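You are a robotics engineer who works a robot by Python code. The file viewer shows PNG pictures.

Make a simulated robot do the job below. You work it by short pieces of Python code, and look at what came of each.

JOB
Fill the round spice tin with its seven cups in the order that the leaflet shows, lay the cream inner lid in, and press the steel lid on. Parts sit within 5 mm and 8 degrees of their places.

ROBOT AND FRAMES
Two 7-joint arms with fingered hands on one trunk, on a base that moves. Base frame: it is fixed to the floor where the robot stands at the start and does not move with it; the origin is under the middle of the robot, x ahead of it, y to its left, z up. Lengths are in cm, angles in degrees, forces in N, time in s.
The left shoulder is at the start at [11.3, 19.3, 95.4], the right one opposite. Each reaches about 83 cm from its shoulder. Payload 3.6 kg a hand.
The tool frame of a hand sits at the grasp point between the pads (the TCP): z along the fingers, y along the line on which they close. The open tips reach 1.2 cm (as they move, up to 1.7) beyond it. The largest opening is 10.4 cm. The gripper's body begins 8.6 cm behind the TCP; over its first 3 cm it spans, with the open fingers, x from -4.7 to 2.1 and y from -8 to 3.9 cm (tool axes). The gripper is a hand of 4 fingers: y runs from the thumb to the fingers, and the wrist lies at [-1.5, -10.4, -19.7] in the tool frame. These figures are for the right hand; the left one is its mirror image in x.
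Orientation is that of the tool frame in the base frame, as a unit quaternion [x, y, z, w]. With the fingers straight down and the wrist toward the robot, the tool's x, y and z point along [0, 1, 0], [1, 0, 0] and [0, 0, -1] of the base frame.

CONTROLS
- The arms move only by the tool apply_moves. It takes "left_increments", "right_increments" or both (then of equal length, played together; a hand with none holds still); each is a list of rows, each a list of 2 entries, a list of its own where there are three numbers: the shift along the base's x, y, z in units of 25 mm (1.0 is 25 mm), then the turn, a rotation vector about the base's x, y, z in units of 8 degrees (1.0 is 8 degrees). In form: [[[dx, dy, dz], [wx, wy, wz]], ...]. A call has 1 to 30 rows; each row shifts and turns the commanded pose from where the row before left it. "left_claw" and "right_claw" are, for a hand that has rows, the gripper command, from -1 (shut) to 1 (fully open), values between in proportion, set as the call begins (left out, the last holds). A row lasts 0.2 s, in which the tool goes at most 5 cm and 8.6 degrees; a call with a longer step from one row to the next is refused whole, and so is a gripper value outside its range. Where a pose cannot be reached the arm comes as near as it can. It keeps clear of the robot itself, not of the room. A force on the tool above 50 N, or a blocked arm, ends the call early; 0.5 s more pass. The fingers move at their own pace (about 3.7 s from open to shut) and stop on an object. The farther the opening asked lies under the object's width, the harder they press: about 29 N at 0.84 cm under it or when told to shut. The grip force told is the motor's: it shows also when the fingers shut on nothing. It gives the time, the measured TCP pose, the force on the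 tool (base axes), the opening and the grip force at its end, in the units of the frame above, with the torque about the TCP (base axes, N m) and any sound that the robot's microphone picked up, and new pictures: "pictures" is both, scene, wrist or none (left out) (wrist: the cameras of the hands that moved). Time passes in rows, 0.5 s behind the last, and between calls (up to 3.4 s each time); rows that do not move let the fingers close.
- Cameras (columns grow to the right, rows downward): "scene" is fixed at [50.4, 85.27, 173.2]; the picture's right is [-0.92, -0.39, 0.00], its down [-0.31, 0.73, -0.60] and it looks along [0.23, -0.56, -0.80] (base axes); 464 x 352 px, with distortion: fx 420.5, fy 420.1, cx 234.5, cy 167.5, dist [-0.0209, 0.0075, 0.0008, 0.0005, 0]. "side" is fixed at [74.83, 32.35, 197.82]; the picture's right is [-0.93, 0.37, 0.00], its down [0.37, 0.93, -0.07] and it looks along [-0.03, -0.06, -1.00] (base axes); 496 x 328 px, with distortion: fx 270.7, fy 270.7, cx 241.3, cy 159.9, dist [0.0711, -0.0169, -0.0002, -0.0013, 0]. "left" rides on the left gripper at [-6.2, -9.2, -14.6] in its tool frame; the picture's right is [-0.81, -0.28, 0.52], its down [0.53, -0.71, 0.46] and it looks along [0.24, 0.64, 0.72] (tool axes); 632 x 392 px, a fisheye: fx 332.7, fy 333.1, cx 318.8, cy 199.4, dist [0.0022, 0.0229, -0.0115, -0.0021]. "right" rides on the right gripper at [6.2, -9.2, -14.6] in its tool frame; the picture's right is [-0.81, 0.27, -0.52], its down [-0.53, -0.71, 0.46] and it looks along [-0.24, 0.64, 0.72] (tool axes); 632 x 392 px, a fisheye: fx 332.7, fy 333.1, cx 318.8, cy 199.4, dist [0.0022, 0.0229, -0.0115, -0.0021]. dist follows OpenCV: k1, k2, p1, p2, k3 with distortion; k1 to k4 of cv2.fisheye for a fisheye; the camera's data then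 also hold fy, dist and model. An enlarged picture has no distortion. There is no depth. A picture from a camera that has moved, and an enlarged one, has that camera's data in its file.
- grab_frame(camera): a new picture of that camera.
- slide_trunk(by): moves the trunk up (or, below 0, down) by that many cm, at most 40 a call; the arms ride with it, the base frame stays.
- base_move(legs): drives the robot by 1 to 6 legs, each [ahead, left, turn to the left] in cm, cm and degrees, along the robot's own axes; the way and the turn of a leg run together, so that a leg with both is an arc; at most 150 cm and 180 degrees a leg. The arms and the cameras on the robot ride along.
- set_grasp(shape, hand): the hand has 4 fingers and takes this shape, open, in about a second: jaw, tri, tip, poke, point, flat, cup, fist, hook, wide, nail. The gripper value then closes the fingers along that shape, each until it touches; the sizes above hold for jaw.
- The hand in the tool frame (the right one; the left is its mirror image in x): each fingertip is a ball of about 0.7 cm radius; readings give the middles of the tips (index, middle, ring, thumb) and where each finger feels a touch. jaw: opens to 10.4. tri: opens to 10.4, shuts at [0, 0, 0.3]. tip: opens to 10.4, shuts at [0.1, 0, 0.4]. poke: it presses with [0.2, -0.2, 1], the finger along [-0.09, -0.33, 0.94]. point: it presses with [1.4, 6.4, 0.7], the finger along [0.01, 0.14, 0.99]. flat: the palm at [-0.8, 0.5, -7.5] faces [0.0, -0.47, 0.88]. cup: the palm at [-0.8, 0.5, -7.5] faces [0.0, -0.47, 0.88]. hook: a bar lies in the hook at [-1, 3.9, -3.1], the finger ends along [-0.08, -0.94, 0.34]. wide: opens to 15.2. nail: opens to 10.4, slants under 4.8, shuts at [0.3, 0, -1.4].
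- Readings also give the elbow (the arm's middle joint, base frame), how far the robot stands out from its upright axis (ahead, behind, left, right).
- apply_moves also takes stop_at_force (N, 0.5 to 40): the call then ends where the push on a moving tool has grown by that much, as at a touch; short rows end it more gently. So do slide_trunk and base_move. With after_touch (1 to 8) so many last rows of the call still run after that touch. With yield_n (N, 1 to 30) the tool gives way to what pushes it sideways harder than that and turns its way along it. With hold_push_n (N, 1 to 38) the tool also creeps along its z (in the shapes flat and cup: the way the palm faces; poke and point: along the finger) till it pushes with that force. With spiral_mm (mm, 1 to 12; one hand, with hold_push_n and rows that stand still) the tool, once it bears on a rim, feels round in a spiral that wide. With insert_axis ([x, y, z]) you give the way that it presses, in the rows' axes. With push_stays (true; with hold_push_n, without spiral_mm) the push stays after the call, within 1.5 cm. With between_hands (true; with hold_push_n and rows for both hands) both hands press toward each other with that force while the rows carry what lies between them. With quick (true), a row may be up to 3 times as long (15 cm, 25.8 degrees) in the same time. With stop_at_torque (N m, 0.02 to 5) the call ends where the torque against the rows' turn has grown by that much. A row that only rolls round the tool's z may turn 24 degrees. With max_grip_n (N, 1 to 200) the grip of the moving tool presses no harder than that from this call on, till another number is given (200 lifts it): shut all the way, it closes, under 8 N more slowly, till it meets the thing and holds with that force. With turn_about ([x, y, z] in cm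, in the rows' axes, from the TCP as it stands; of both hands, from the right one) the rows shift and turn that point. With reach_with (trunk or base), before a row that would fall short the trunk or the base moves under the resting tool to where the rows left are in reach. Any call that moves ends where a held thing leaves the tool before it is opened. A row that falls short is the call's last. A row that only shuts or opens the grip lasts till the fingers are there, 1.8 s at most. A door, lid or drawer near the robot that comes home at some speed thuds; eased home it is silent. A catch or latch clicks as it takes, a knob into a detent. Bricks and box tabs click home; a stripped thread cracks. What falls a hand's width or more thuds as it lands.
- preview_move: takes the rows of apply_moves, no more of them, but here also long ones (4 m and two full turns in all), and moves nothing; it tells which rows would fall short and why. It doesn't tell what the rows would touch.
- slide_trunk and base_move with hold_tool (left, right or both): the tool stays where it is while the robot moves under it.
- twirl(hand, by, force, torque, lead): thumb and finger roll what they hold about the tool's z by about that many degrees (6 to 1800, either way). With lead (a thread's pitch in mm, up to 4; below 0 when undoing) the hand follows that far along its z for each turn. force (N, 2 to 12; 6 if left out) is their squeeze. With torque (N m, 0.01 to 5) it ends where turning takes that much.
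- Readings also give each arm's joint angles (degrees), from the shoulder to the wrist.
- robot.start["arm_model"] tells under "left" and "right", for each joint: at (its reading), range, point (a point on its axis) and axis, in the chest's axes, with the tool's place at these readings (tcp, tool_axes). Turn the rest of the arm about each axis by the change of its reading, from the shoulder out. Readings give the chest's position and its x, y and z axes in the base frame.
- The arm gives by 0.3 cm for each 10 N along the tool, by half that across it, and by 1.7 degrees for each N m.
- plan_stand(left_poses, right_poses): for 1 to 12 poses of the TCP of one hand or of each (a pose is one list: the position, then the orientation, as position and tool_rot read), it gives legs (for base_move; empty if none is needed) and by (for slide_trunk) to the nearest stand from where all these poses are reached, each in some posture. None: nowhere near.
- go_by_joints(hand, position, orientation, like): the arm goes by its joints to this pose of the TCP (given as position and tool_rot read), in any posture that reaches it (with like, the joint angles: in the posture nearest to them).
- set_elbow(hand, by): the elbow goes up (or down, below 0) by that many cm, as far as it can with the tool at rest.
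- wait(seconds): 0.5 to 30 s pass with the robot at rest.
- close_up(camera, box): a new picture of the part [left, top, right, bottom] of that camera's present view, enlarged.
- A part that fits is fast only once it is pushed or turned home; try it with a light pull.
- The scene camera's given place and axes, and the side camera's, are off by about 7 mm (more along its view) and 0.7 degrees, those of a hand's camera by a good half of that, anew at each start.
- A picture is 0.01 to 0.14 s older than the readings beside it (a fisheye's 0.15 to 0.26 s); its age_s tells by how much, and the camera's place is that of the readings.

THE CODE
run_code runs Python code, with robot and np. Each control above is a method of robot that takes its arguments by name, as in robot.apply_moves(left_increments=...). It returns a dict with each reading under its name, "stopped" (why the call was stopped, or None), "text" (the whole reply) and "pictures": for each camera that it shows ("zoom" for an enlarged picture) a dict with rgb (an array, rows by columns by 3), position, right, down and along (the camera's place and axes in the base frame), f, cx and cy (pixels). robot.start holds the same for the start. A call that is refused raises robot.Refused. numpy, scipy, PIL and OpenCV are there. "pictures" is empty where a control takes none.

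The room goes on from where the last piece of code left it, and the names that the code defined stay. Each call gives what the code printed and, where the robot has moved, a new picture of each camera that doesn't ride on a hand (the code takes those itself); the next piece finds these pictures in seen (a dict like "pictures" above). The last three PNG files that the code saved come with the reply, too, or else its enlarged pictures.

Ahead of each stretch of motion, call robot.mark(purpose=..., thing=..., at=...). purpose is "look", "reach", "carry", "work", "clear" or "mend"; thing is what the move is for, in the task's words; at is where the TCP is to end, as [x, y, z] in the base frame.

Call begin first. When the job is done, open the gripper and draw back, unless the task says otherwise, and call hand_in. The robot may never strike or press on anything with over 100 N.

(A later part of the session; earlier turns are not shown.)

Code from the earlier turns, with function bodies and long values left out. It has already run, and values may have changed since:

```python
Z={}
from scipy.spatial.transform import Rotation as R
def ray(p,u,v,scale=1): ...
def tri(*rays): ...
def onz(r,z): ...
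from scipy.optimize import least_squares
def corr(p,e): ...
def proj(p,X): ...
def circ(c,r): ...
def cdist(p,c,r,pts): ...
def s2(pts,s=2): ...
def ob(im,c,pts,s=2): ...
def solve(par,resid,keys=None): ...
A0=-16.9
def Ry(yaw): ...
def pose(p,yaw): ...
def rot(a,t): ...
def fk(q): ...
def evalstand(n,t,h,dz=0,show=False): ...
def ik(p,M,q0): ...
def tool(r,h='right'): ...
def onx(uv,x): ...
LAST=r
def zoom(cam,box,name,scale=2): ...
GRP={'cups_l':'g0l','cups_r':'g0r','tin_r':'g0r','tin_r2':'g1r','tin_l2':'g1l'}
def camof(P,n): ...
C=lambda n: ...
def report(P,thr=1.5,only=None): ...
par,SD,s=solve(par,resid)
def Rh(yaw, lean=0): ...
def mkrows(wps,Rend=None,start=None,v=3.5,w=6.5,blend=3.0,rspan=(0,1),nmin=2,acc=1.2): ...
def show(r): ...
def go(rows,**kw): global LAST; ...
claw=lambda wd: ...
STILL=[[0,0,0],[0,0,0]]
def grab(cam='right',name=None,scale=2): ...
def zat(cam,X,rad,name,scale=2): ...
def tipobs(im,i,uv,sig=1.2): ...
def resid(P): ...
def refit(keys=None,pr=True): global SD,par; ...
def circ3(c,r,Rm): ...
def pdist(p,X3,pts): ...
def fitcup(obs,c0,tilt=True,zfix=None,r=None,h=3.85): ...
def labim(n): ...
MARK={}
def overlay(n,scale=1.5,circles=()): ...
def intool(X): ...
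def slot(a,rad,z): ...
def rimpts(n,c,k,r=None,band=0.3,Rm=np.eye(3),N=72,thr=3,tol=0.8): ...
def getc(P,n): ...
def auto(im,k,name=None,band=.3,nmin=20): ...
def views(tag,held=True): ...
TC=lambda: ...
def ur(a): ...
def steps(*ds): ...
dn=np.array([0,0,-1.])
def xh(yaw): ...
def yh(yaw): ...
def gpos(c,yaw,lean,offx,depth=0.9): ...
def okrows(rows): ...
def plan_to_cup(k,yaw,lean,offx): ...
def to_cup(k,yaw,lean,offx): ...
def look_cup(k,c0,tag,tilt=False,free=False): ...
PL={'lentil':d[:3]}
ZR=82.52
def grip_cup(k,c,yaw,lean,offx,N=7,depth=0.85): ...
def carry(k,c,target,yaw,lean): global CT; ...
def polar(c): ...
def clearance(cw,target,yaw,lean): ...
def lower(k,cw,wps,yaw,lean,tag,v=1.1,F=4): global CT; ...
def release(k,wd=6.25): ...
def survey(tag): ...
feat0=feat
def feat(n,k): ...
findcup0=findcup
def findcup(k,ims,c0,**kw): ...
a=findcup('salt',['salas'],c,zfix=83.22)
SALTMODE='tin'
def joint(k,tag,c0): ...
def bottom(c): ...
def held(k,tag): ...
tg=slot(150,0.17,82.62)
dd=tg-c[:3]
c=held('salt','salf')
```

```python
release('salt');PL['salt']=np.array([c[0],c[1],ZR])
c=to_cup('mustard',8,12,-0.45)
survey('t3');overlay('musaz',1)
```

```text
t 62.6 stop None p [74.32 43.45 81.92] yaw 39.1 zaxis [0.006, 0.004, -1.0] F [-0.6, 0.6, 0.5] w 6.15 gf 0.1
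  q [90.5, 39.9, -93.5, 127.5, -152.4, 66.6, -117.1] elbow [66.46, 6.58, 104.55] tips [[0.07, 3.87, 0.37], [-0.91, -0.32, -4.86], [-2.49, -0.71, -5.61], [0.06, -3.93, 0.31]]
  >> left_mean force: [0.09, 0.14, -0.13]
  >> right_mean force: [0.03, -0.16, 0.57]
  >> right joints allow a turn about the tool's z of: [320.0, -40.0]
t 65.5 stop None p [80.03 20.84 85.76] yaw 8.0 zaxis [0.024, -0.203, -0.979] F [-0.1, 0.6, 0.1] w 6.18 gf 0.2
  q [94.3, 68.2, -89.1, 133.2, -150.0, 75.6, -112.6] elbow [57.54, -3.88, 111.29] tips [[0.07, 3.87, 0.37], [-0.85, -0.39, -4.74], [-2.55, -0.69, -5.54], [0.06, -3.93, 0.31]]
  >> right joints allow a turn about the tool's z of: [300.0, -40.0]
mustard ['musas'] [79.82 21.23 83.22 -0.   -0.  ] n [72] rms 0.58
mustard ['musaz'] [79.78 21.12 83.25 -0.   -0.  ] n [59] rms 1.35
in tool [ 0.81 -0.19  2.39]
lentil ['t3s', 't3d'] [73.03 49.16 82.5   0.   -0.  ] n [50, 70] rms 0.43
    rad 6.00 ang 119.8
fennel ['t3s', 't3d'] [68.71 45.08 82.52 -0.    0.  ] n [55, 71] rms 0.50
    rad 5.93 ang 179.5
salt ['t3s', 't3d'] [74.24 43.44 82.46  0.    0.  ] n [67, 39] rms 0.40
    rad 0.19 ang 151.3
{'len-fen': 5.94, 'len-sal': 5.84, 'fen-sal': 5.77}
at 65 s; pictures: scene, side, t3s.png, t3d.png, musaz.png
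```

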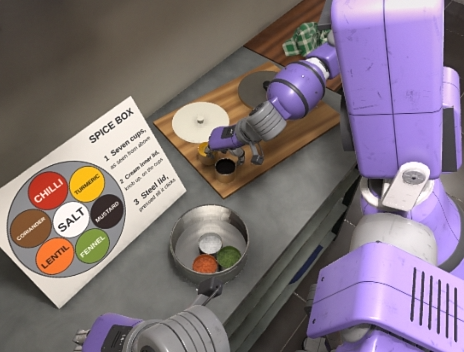

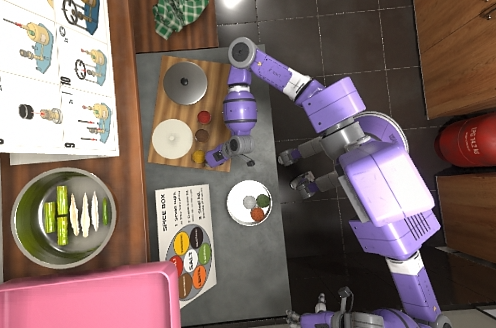

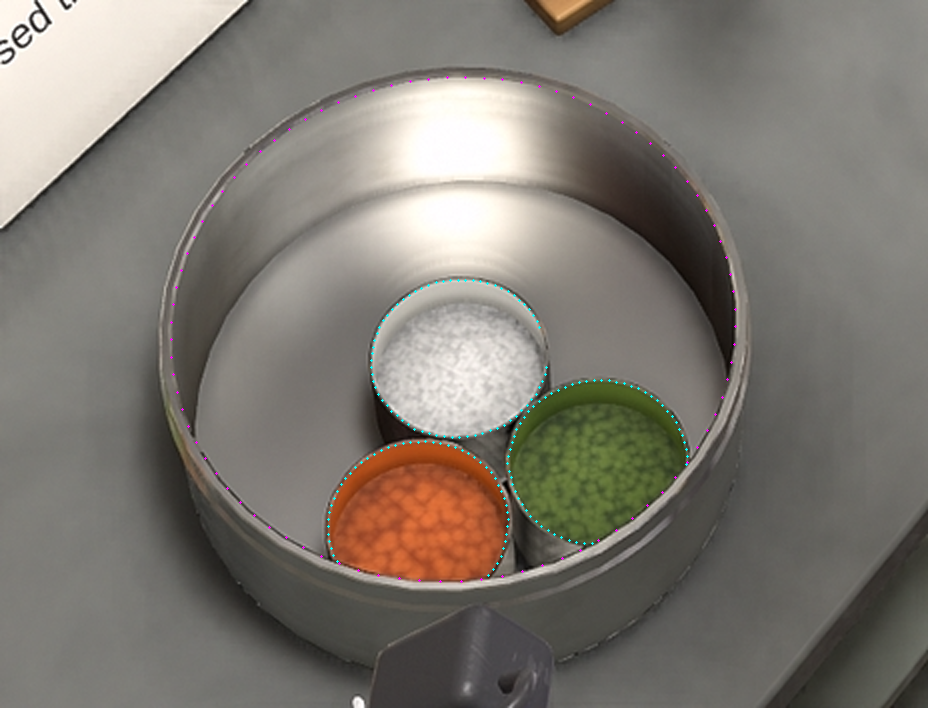

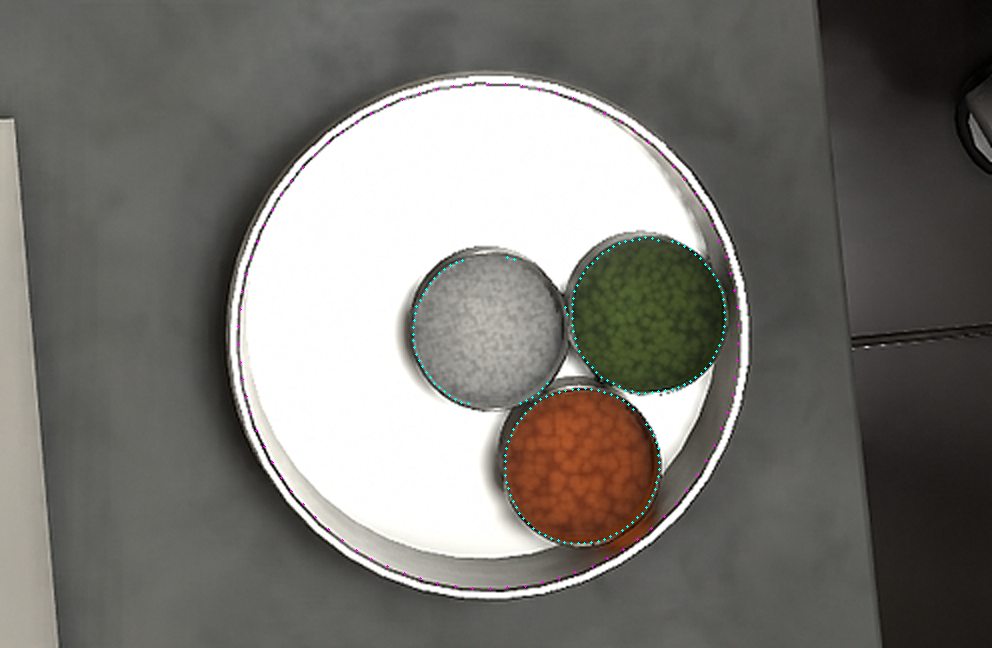

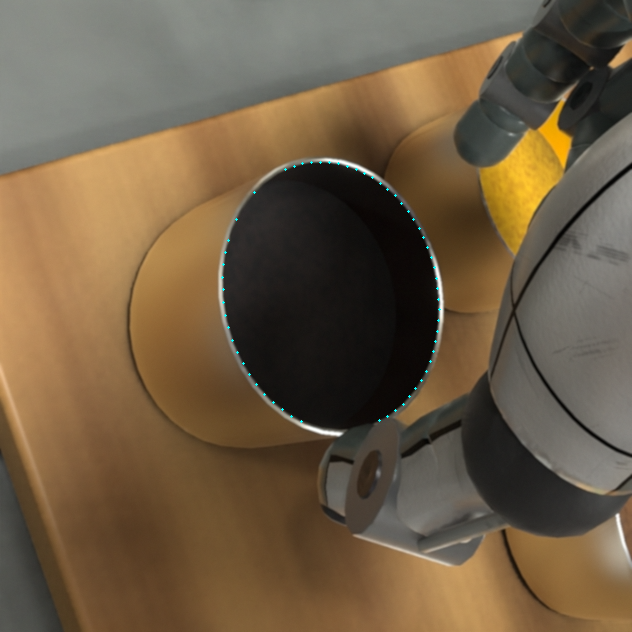

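```python
c=grip_cup('mustard',np.array([79.8,21.17,83.22]),8,12,-0.42,depth=0.9)
if c is not None and LAST['right_gripper_force']>4 and 4.7<LAST['right_gripper_width']<5.5:
    c=carry('mustard',c,slot(246,5.45,87.75),A0-27,12)
```

```text
t 67.1 stop None p [79.84 20.97 82.77] yaw 8.0 zaxis [0.024, -0.203, -0.979] F [-0.1, 0.0, -0.3] w 6.79 gf 0.1
  q [92.1, 66.7, -92.8, 130.5, -155.3, 72.9, -109.6] elbow [58.04, -3.68, 110.16] tips [[0.01, 4.11, 0.41], [-0.85, -0.39, -4.74], [-2.55, -0.69, -5.54], [-0.03, -4.38, 0.31]]
  >> right joints allow a turn about the tool's z of: [310.0, -40.0]
mustard ['musbs'] [79.81 21.25 83.22 -0.   -0.  ] n [53] rms 0.61
mustard ['musbz'] [79.73 21.31 83.22  0.    0.  ] n [50] rms 0.71
in tool [ 0.25 -0.06 -0.51]
t 68.6 stop None p [79.84 20.98 82.79] yaw 8.2 zaxis [0.027, -0.203, -0.979] F [-0.9, -1.0, -0.5] w 5.03 gf 7.2
  q [92.0, 66.7, -92.8, 130.6, -155.3, 72.9, -109.6] elbow [58.04, -3.68, 110.16] tips [[0.0, 3.08, 0.33], [-0.89, -0.46, -5.21], [-2.46, -0.75, -6.06], [-0.03, -3.53, 0.33]]
  >> left_mean force: [0.06, -0.27, 0.01]
  >> right_mean force: [-0.13, 0.04, 0.26]
  >> right_touch: [[0.2, 2.64, 0.25], -, -, [0.16, -2.92, 0.29]]
  >> right joints allow a turn about the tool's z of: [310.0, -40.0]
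mustard ['muscz', 'muscs'] [79.52 21.33 83.47 -0.36  0.57] n [45, 51] rms 1.28
in tool [ 0.24 -0.27 -0.75]
t 72.5 stop None p [70.75 38.66 87.17] yaw -43.8 zaxis [-0.141, -0.157, -0.978] F [0.3, -0.5, 0.1] w 4.99 gf 7.2
  q [126.2, 8.0, -117.0, 119.9, -99.2, 102.6, -23.7] elbow [73.44, 23.35, 119.61] tips [[0.0, 3.08, 0.33], [-0.98, -0.18, -5.81], [-2.44, -0.32, -6.57], [0.16, -3.51, 0.34]]
  >> right_touch: [[0.19, 2.7, 0.39], -, -, [0.19, -2.86, 0.28]]
  >> right joints allow a turn about the tool's z of: [230.0, -110.0]
mustard ['musey', 'muses'] [70.6  39.49 88.13  0.24  1.58] n [40, 10] rms 0.60
joint [70.93 39.07 87.48 -1.19  0.49] rad 5.45 ang 247.8 jit [-0.21 -0.15  0.25  0.01  0.02 -0.15] [('z', 'len', 57), ('l', 'len', 46), ('z', 'fen', 53), ('l', 'fen', 28), ('z', 'sal', 45), ('l', 'sal', 47), ('y', 'mus', 43), ('s', 'mus', 19)] rms 0.32
bottom [70.9  38.99 83.28] rad 5.55 ang 248.1
  dist to fennel top 6.40 bottom 6.47
  dist to salt top 5.48 bottom 5.57
at 72 s; pictures: scene, side, musez.png, muses.png, musel.png
```

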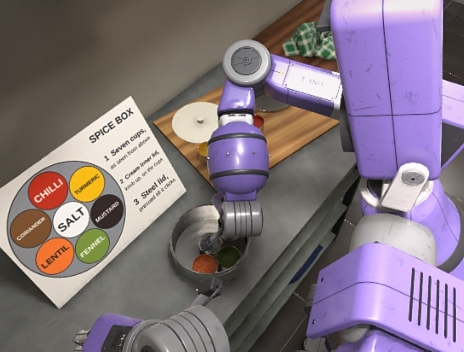

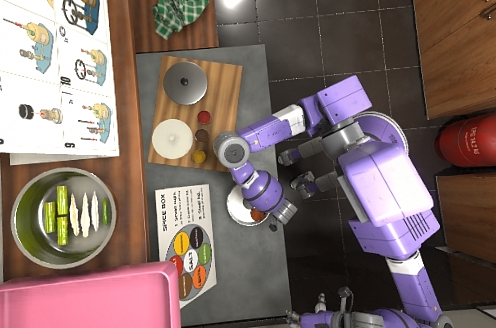

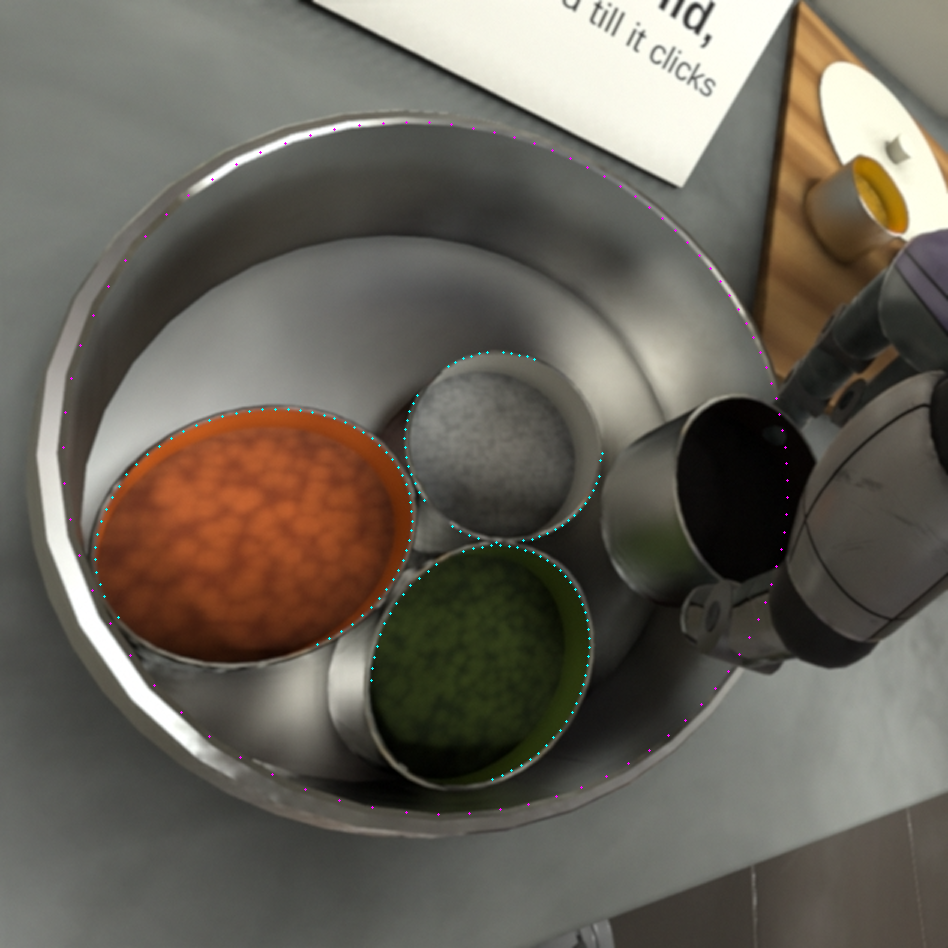

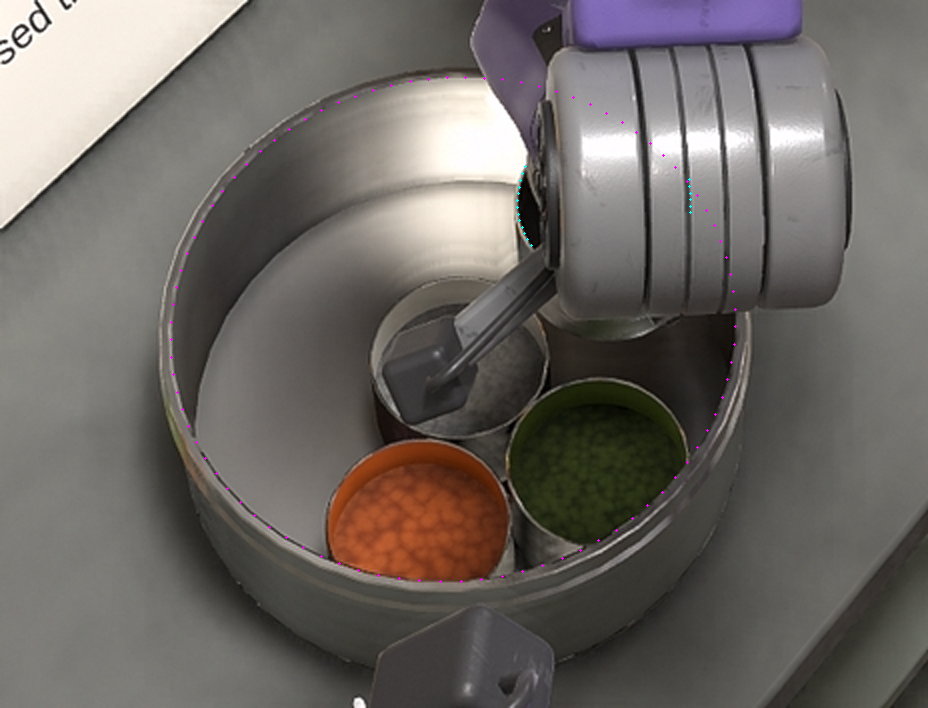

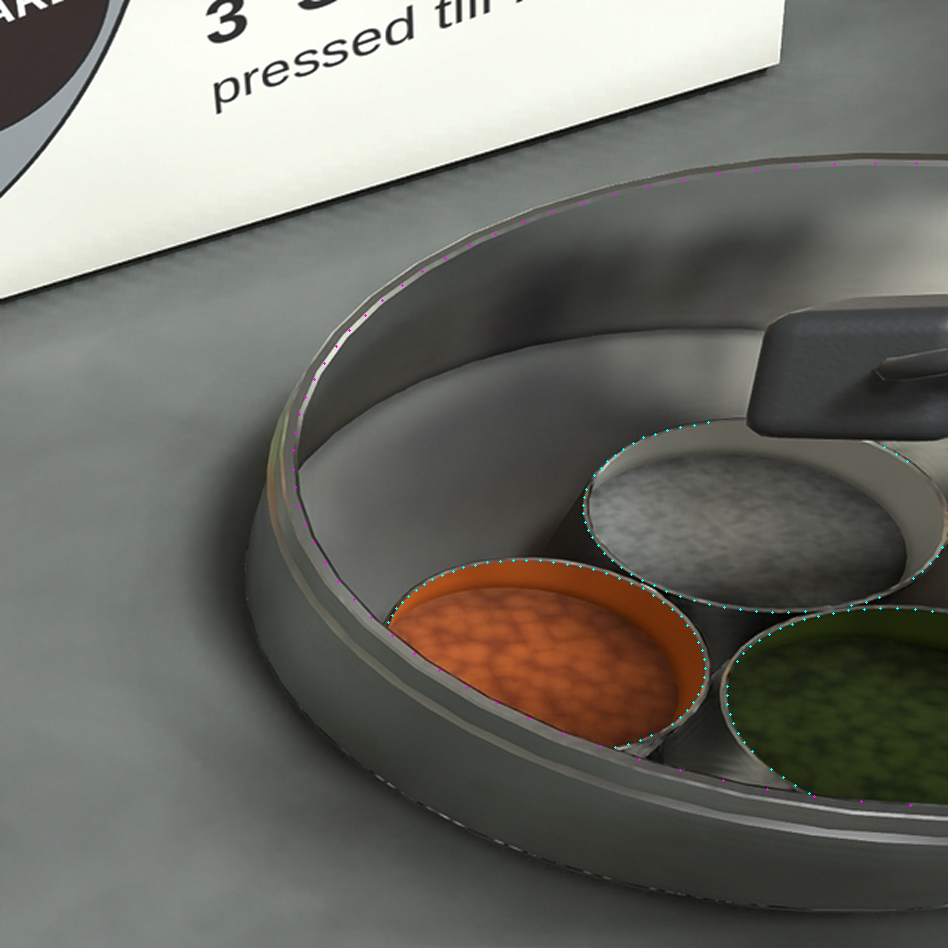

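```python
a=findcup('mustard',['muscz'],[79.7,21.25,83.22],zfix=83.22);b=findcup('mustard',['muscs'],[79.7,21.25,83.22],zfix=83.22)
rng=np.linalg.norm(a[:3]-C('muscz')['position']);print(rng,np.linalg.norm(b[:3]-C('muscz')['position']))
for im,c0 in[('muscz',a),('musbz',a),('musey',c)]:
    f=findcup('mustard',[im],c0);print(im,'free range',np.linalg.norm(f[:3]-C(im)['position']))
print('joint range',np.linalg.norm(c[:3]-C('musey')['position']))
zat('scene',c[:3]-[0,0,2],6,'muse2')
overlay('muse2',2,[(c[:3],2.77),(bottom(c)+[0,0,.3],2.885)]);overlay('musey',2,[(c[:3],2.77),(bottom(c)+[0,0,.3],2.885)])
```

```text
mustard ['muscz'] [79.72 21.23 83.22 -0.   -0.  ] n [44] rms 0.95
mustard ['muscs'] [79.56 21.26 83.22 -0.   -0.  ] n [52] rms 0.65
18.287634351513848 18.184500674591806
mustard ['muscz'] [79.58 21.29 83.4  -0.    0.  ] n [44] rms 0.39
muscz free range 18.051746165313272
mustard ['musbz'] [79.8  21.27 83.13 -0.    0.  ] n [50] rms 0.43
musbz free range 18.358722238165758
mustard ['musey'] [70.9  39.23 87.63 -0.    0.  ] n [42] rms 0.64
musey free range 17.854349686618573
joint range 18.069146569715954
at 72 s; pictures: muse2.png, musey.png
```

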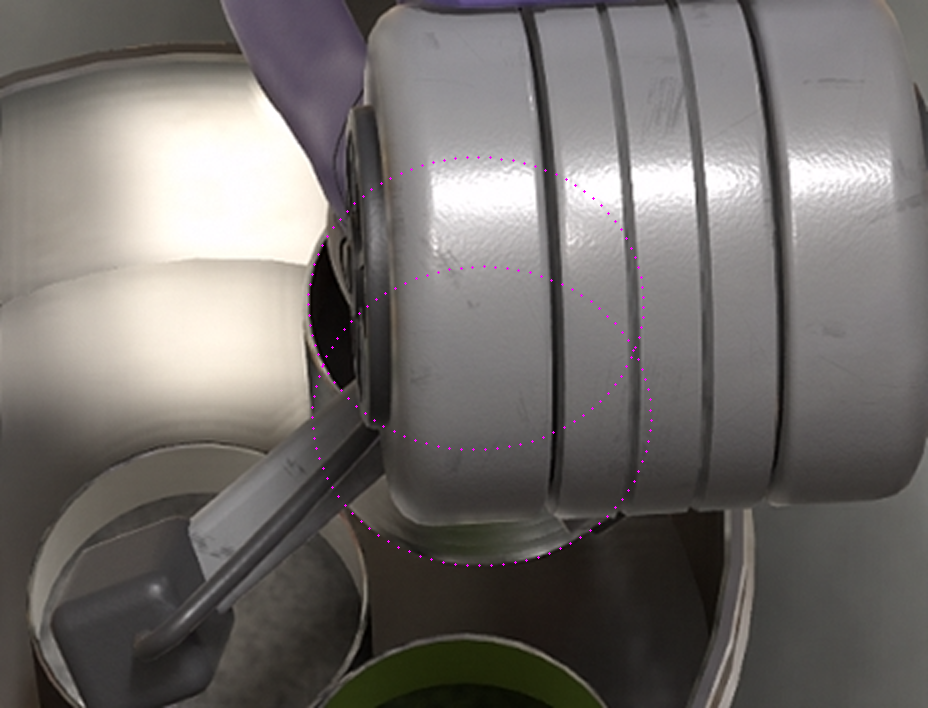

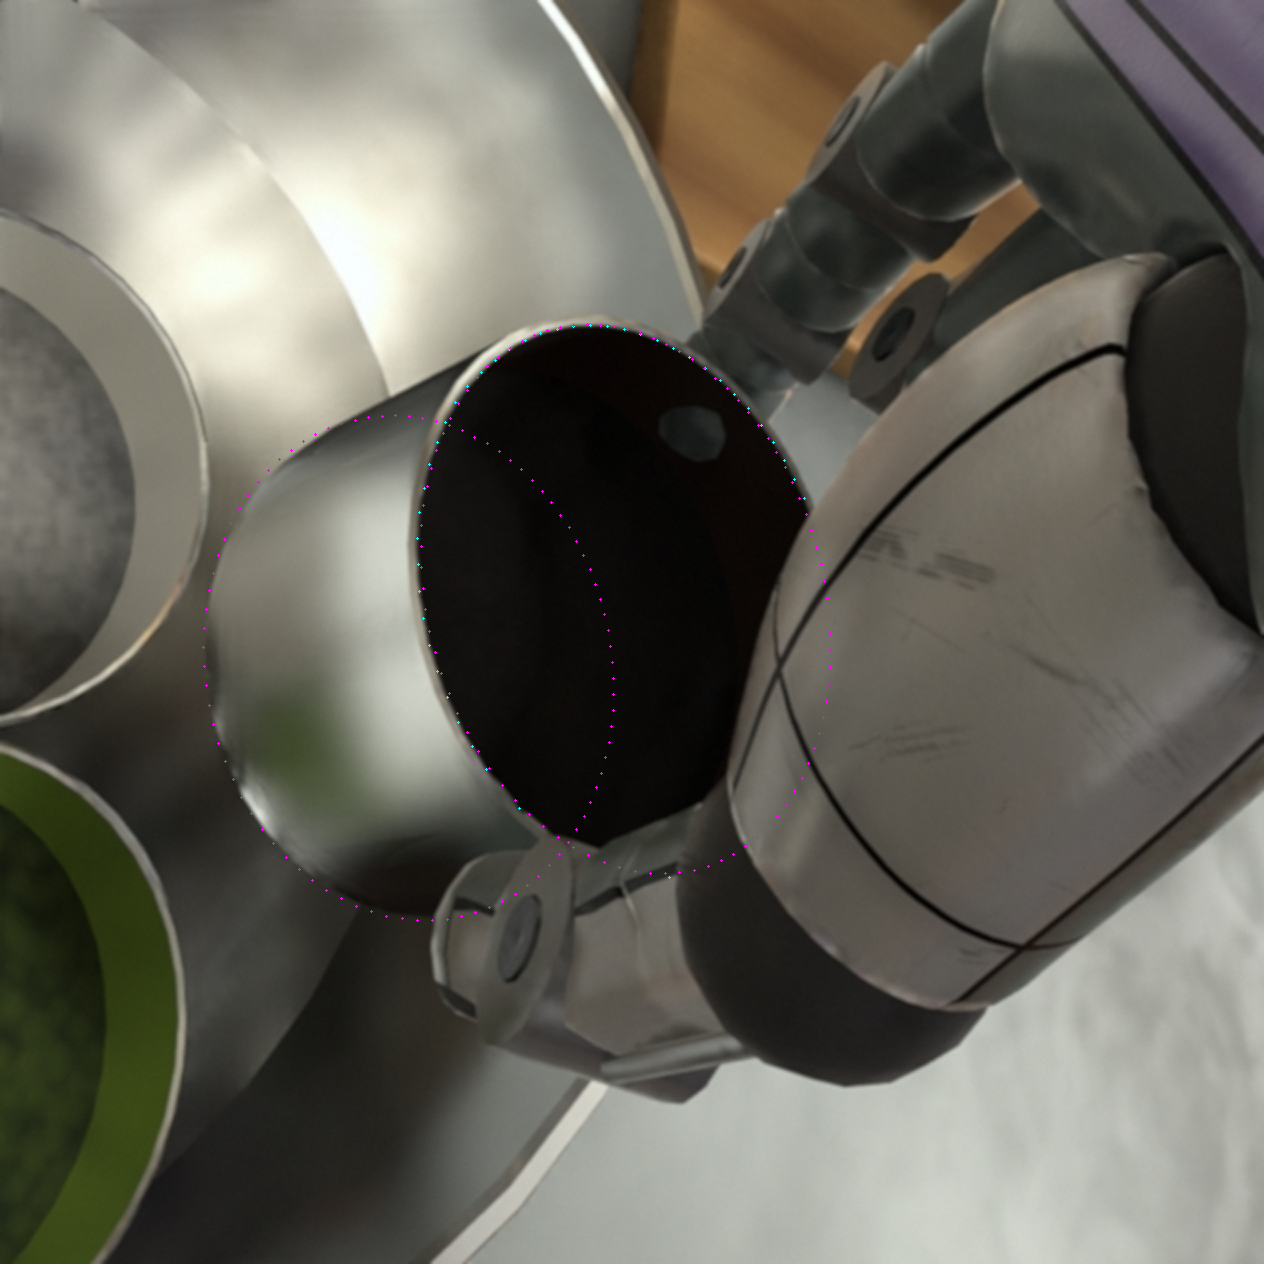

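```python
def clearance(cw,target,yaw,lean):
    ct=intool(cw);Re=Rh(yaw,lean);p=np.array(target)-Re.apply(ct);out=[]
    for n,t,r in[('index open',[0,3.85,.44],.72),('thumb open',[0,-3.9,.3],.82),('iDIP open',[.15,4.1,-1.2],.9),('iPIP open',[.5,4.0,-3.3],1.),('tIP open',[0,-4.6,-1.7],1.05),('mPIP',[-1.2,3.5,-3.3],1.0),('rPIP',[-3,2.8,-4.2],1.)]:
        X=p+Re.apply(t)
        print('  ',n,'z %.1f wall %.2f'%(X[2],par['ri'][0]-np.linalg.norm(X[:2]-par['tin'])-r),{k:round(float(np.linalg.norm(X[:2]-q[:2])-2.885-r),2) for k,q in PL.items() if np.linalg.norm(X[:2]-q[:2])<4.6 and t[2]>0})
def unjit(c,tag):
    # the cup's place in the frame of the readings (as the hand camera sees it without the registration)
    a=C(tag+'y');b=corr(Z[tag+'y'],par['e_right']);M=lambda q:np.array([q['right'],q['down'],q['along']])
    return b['position']+M(b).T@(M(a)@(c[:3]-a['position']))
cu=unjit(c,'muse');print(intool(cu))
for yw in(-27,-24): print(yw);clearance(cu,slot(239.5,5.97,ZR),A0+yw,12)
```

```text
[ 0.17 -0.38 -0.6 ]
-27
   index open z 81.5 wall 0.76 {}
   thumb open z 81.7 wall 0.67 {'fennel': 0.23}
   iDIP open z 83.1 wall 0.85 {}
   iPIP open z 85.1 wall 1.44 {}
   tIP open z 83.6 wall 0.38 {}
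   mPIP z 85.4 wall 0.31 {}
   rPIP z 86.7 wall -0.87 {}
-24
   index open z 81.5 wall 0.94 {}
   thumb open z 81.7 wall 0.52 {'fennel': 0.41}
   iDIP open z 83.1 wall 1.05 {}
   iPIP open z 85.1 wall 1.65 {}
   tIP open z 83.6 wall 0.21 {}
   mPIP z 85.4 wall 0.47 {}
   rPIP z 86.7 wall -0.75 {}
at 72 s; pictures: none, as the robot has not moved
```

```python
def insert(k,c,a1,r1,a2,r2,tag,dyaw=0,zend=83.0):
    global CT
    CT=intool(c)
    z1=min(c[2]-.1,87.15);w=[c[:3],slot(a1,r1,z1)];d0=w[1]-w[0]
    ds=[d0*.6,d0*.4+dn*.05,dn*.3,dn*.4,dn*.5]
    d1=slot(a2,r2,zend)-(w[1]+dn*1.25)
    ds+=[d1*f for f in(.23,.27,.27,.16,.07)]
    rows=steps(*ds);rows[0][1]=[0,0,dyaw/16];rows[1][1]=[0,0,dyaw/16]
    if not okrows(rows): return None
    go(rows,stop_at_force=3);return held(k,tag)
c=insert('mustard',c,244,5.88,241,5.9,'musf',dyaw=1)
```

```text
t 75.2 stop None p [69.93 38.76 82.61] yaw -43.2 zaxis [-0.139, -0.155, -0.978] F [-0.5, -0.5, -0.8] w 4.98 gf 6.6
  q [120.6, 5.6, -121.5, 117.2, -104.6, 100.4, -21.5] elbow [73.85, 24.8, 116.48] tips [[0.0, 3.08, 0.33], [-0.98, -0.18, -5.81], [-2.44, -0.32, -6.57], [0.06, -3.52, 0.3]]
  >> right_touch: [[0.15, 2.64, 0.41], -, -, [0.11, -2.94, 0.3]]
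  >> right joints allow a turn about the tool's z of: [230.0, -110.0]
mustard ['musfy', 'musfs'] [70.01 39.35 83.28 -0.54  1.01] n [41, 19] rms 0.50
joint [70.2  39.21 83.19 -1.17  0.42] rad 5.85 ang 241.4 jit [-0.02 -0.18  0.01  0.01  0.05 -0.09] [('z', 'len', 62), ('l', 'len', 46), ('z', 'fen', 54), ('l', 'fen', 21), ('z', 'sal', 42), ('l', 'sal', 31), ('y', 'mus', 42), ('s', 'mus', 20)] rms 0.28
bottom [70.17 39.12 78.99] rad 5.93 ang 241.8
  dist to fennel top 6.06 bottom 6.13
  dist to salt top 5.86 bottom 5.94
at 75 s; pictures: scene, side, musfz.png, musfs.png, musfl.png
```

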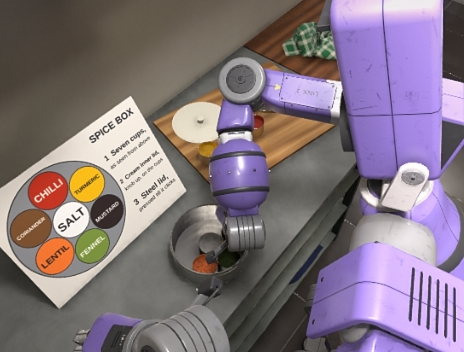

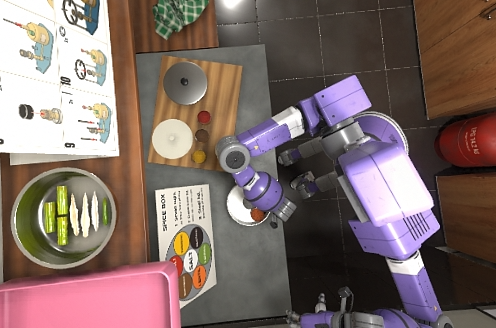

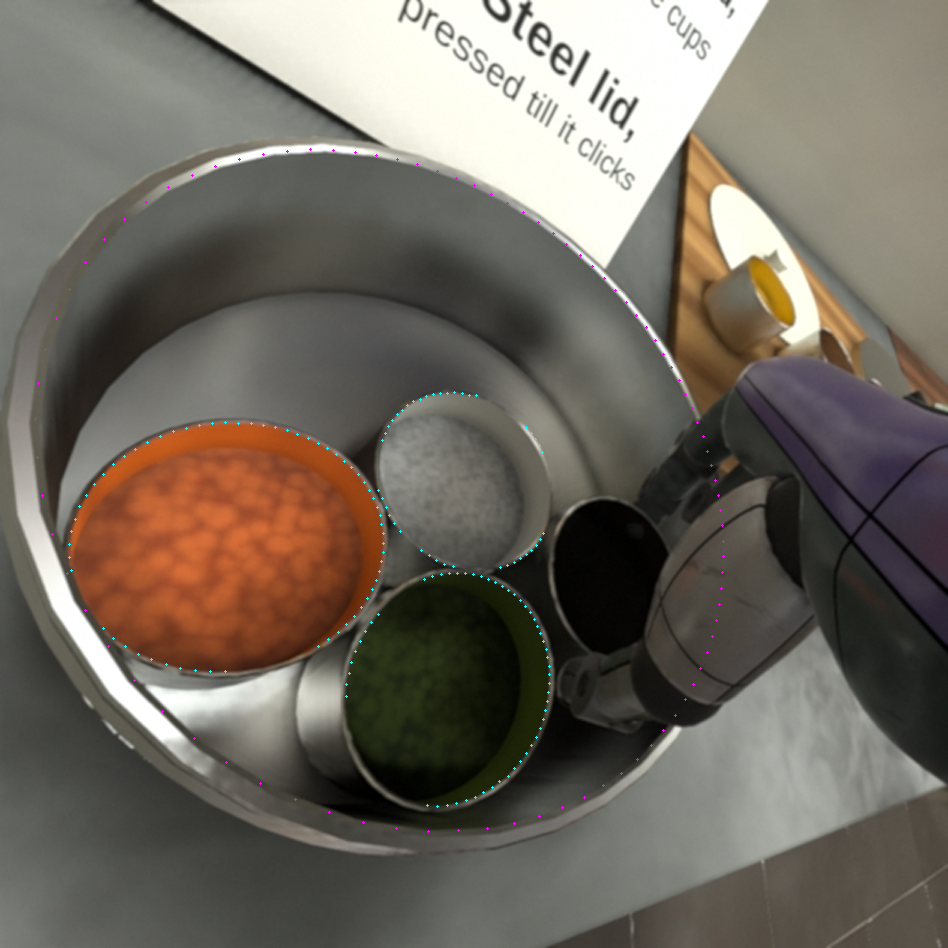

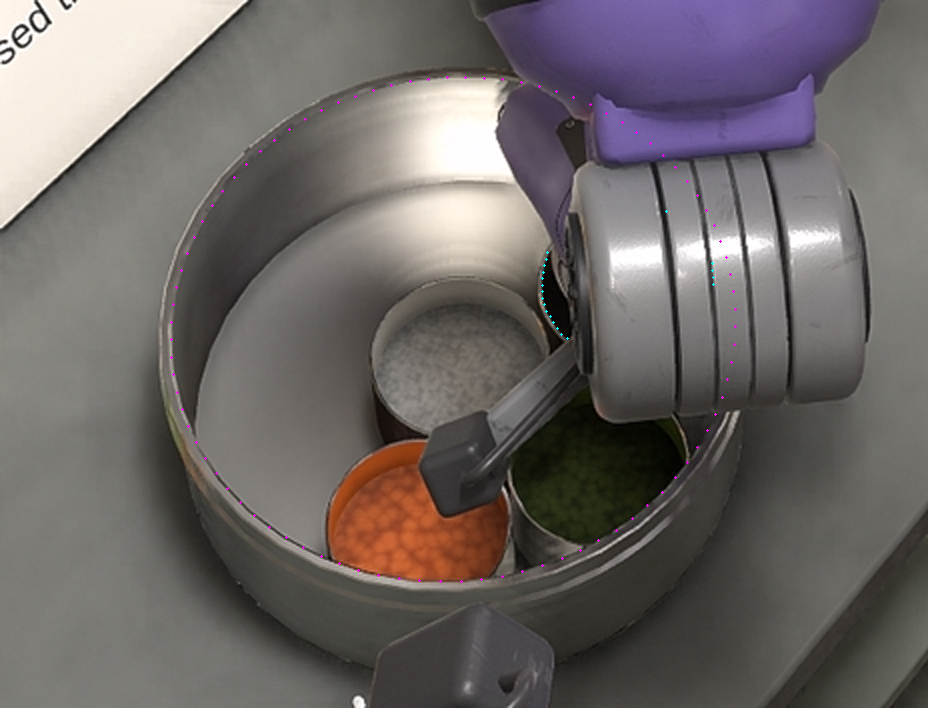

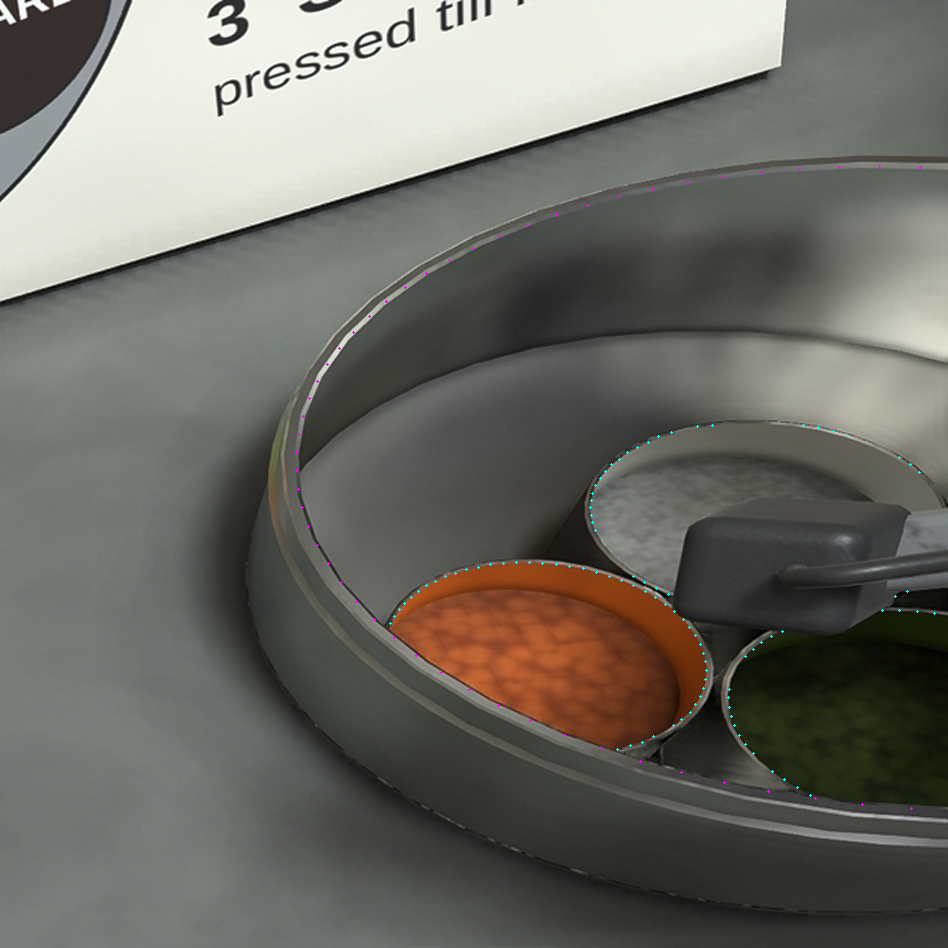

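```python
def setdown(k,c,a,r,tag,extra=0.1):
    m=(c[:3]+bottom(c))/2;dd=slot(a,r,0)-m;dd[2]=0;h=c[2]-ZR+extra;print(dd,h)
    go(steps(dd*.55+dn*h*.25,dd*.45+dn*h*.3,dn*h*.27,dn*h*.18)+[STILL,STILL],stop_at_force=2.5);return held(k,tag)
c=setdown('mustard',c,239,5.96,'musg')
```

```text
[-0.23  0.15  0.  ] 0.7729908073580475
t 76.8 stop stopped in row 5 (right hand): the force on the tool changed by as much as was asked; the commanded pose now lies on the row's line, as far along as the tool got p [69.55 38.91 81.92] yaw -43.2 zaxis [-0.139, -0.155, -0.978] F [-0.2, -0.3, 1.4] w 4.98 gf 6.9
  q [119.8, 4.9, -121.9, 116.8, -105.1, 100.2, -20.9] elbow [73.79, 25.15, 115.95] tips [[0.0, 3.08, 0.33], [-0.98, -0.18, -5.81], [-2.44, -0.32, -6.57], [0.06, -3.52, 0.3]]
  >> right_touch: [[0.13, 2.6, 0.42], -, -, [0.11, -2.88, 0.3]]
  >> right joints allow a turn about the tool's z of: [220.0, -110.0]
  >> stopped in row 5 (right hand): the force on the tool changed by as much as was asked; the commanded pose now lies on the row's line, as far along as the tool got
mustard ['musgy', 'musgs'] [69.52 39.72 82.99  1.36  1.36] n [39, 14] rms 0.56
joint [69.86 39.35 82.5  -0.07 -0.18] rad 6.00 ang 238.1 jit [-0.14 -0.24  0.13 -0.02  0.03 -0.13] [('z', 'len', 57), ('l', 'len', 39), ('z', 'fen', 55), ('z', 'sal', 43), ('l', 'sal', 32), ('y', 'mus', 39), ('s', 'mus', 17)] rms 0.29
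bottom [69.88 39.35 78.3 ] rad 5.99 ang 238.3
  dist to fennel top 5.84 bottom 5.85
  dist to salt top 5.99 bottom 5.98
at 77 s; pictures: scene, side, musgz.png, musgs.png, musgl.png
```

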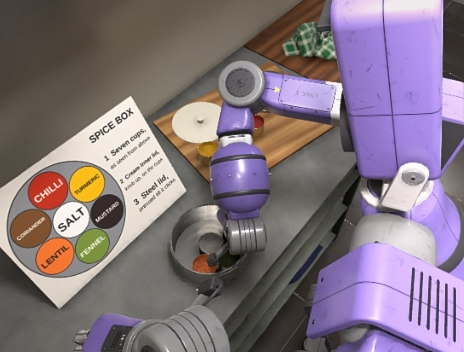

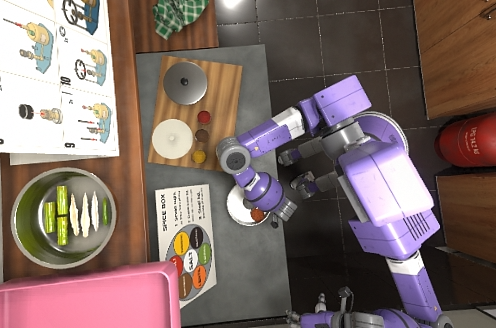

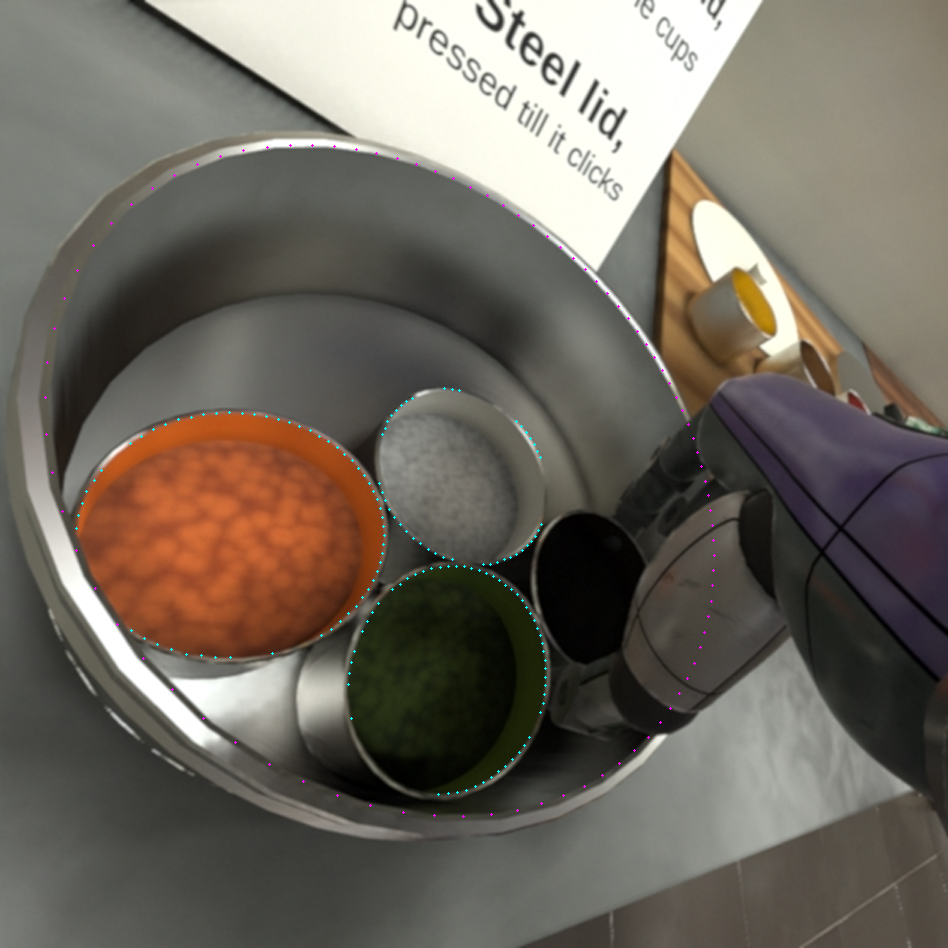

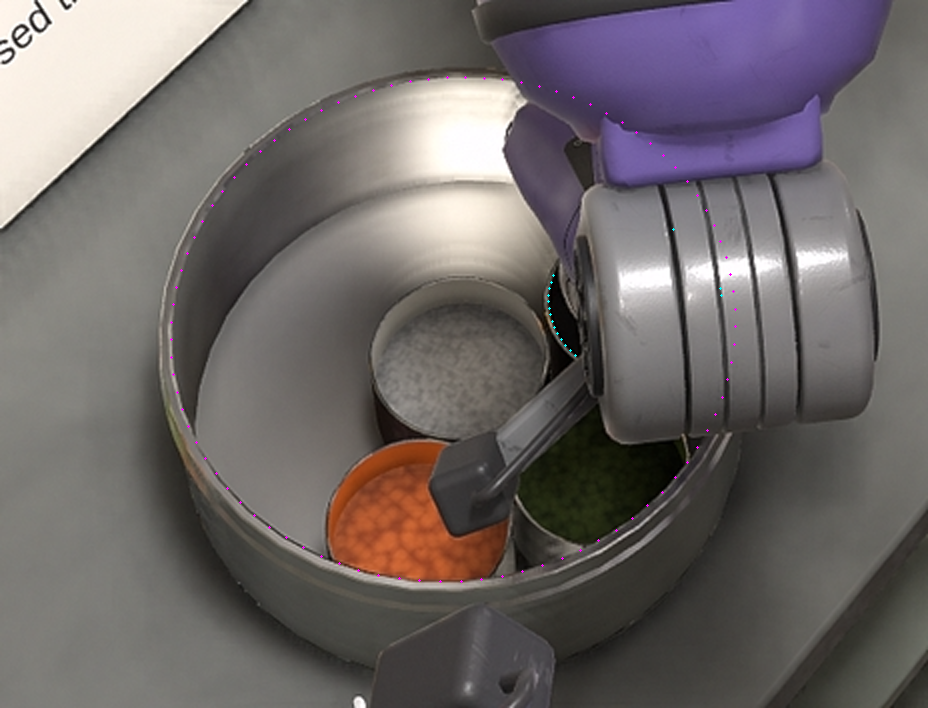

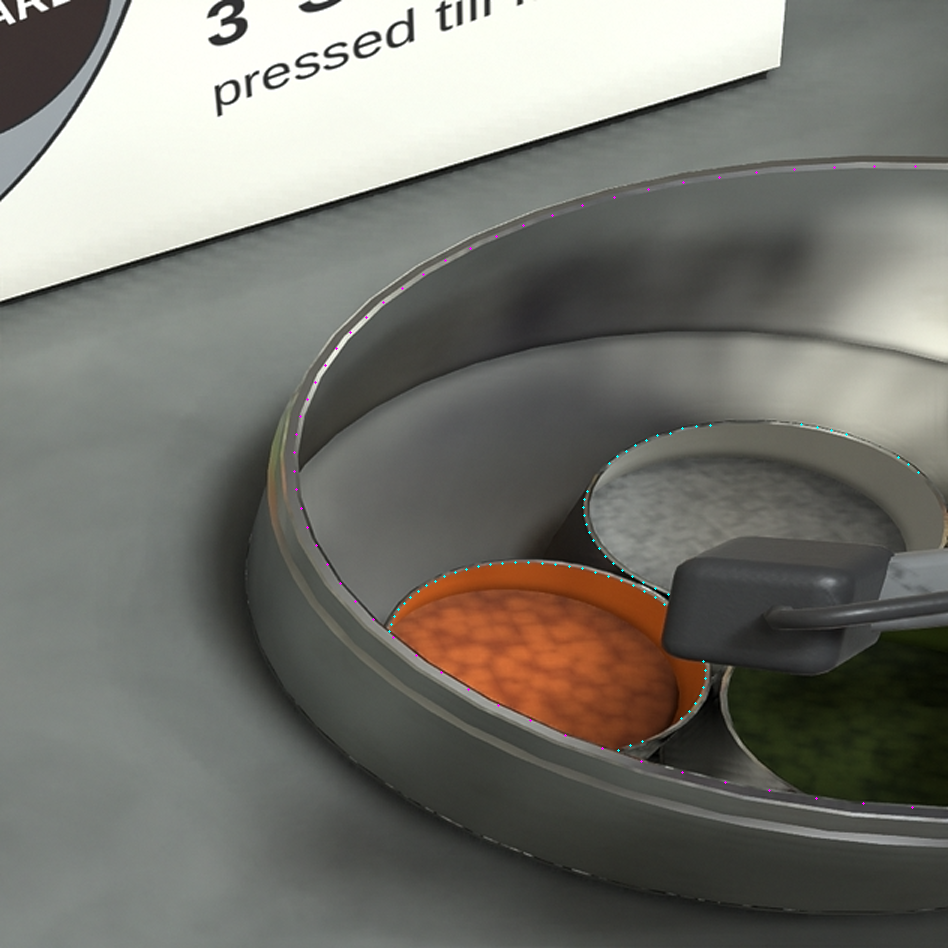

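```python
release('mustard');PL['mustard']=np.array([c[0],c[1],ZR])
c=to_cup('coriander',-15,-9,0.42)
survey('t4');overlay('coraz',1)
```

```text
t 78.2 stop None p [69.57 38.91 81.89] yaw -43.2 zaxis [-0.139, -0.155, -0.978] F [0.4, -0.6, -0.2] w 6.27 gf 0.0
  q [119.8, 4.9, -121.9, 116.7, -105.1, 100.2, -20.9] elbow [73.79, 25.15, 115.95] tips [[-0.06, 3.86, 0.37], [-0.86, -0.47, -4.77], [-2.52, -0.73, -5.64], [-0.05, -3.88, 0.29]]
  >> left_mean force: [0.0, 0.14, 0.02]
  >> right_mean force: [0.05, -0.15, 0.49]
  >> right joints allow a turn about the tool's z of: [220.0, -110.0]
t 81.4 stop None p [82.55  9.71 85.95] yaw -15.3 zaxis [0.041, 0.147, -0.988] F [-0.4, -0.1, 0.1] w 6.27 gf 0.0
  q [126.7, 86.2, -122.5, 121.6, -139.6, 47.4, -99.2] elbow [49.63, -7.74, 116.02] tips [[-0.06, 3.86, 0.37], [-0.87, -0.35, -4.72], [-2.52, -0.73, -5.64], [-0.05, -3.88, 0.29]]
  >> right joints allow a turn about the tool's z of: [310.0, -20.0]
coriander ['coras'] [82.45  9.44 83.22  0.    0.  ] n [58] rms 0.28
coriander ['coraz'] [82.24  9.62 83.22 -0.   -0.  ] n [41] rms 0.27
in tool [-0.58 -0.28  2.67]
lentil ['t4s', 't4d'] [73.03 49.16 82.5   0.   -0.  ] n [50, 72] rms 0.42
    rad 6.00 ang 119.8
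fennel ['t4s', 't4d'] [68.71 45.08 82.53 -0.    0.  ] n [55, 72] rms 0.49
    rad 5.93 ang 179.5
salt ['t4s', 't4d'] [74.24 43.45 82.47  0.    0.  ] n [65, 37] rms 0.34
    rad 0.19 ang 149.5
mustard ['t4s', 't4d'] [69.83 39.4  82.62 -0.   -0.  ] n [66, 36] rms 0.56
    rad 5.99 ang 237.6
{'len-fen': 5.94, 'len-sal': 5.84, 'fen-sal': 5.77, 'fen-mus': 5.79, 'sal-mus': 5.98}
at 81 s; pictures: scene, side, t4s.png, t4d.png, coraz.png
```

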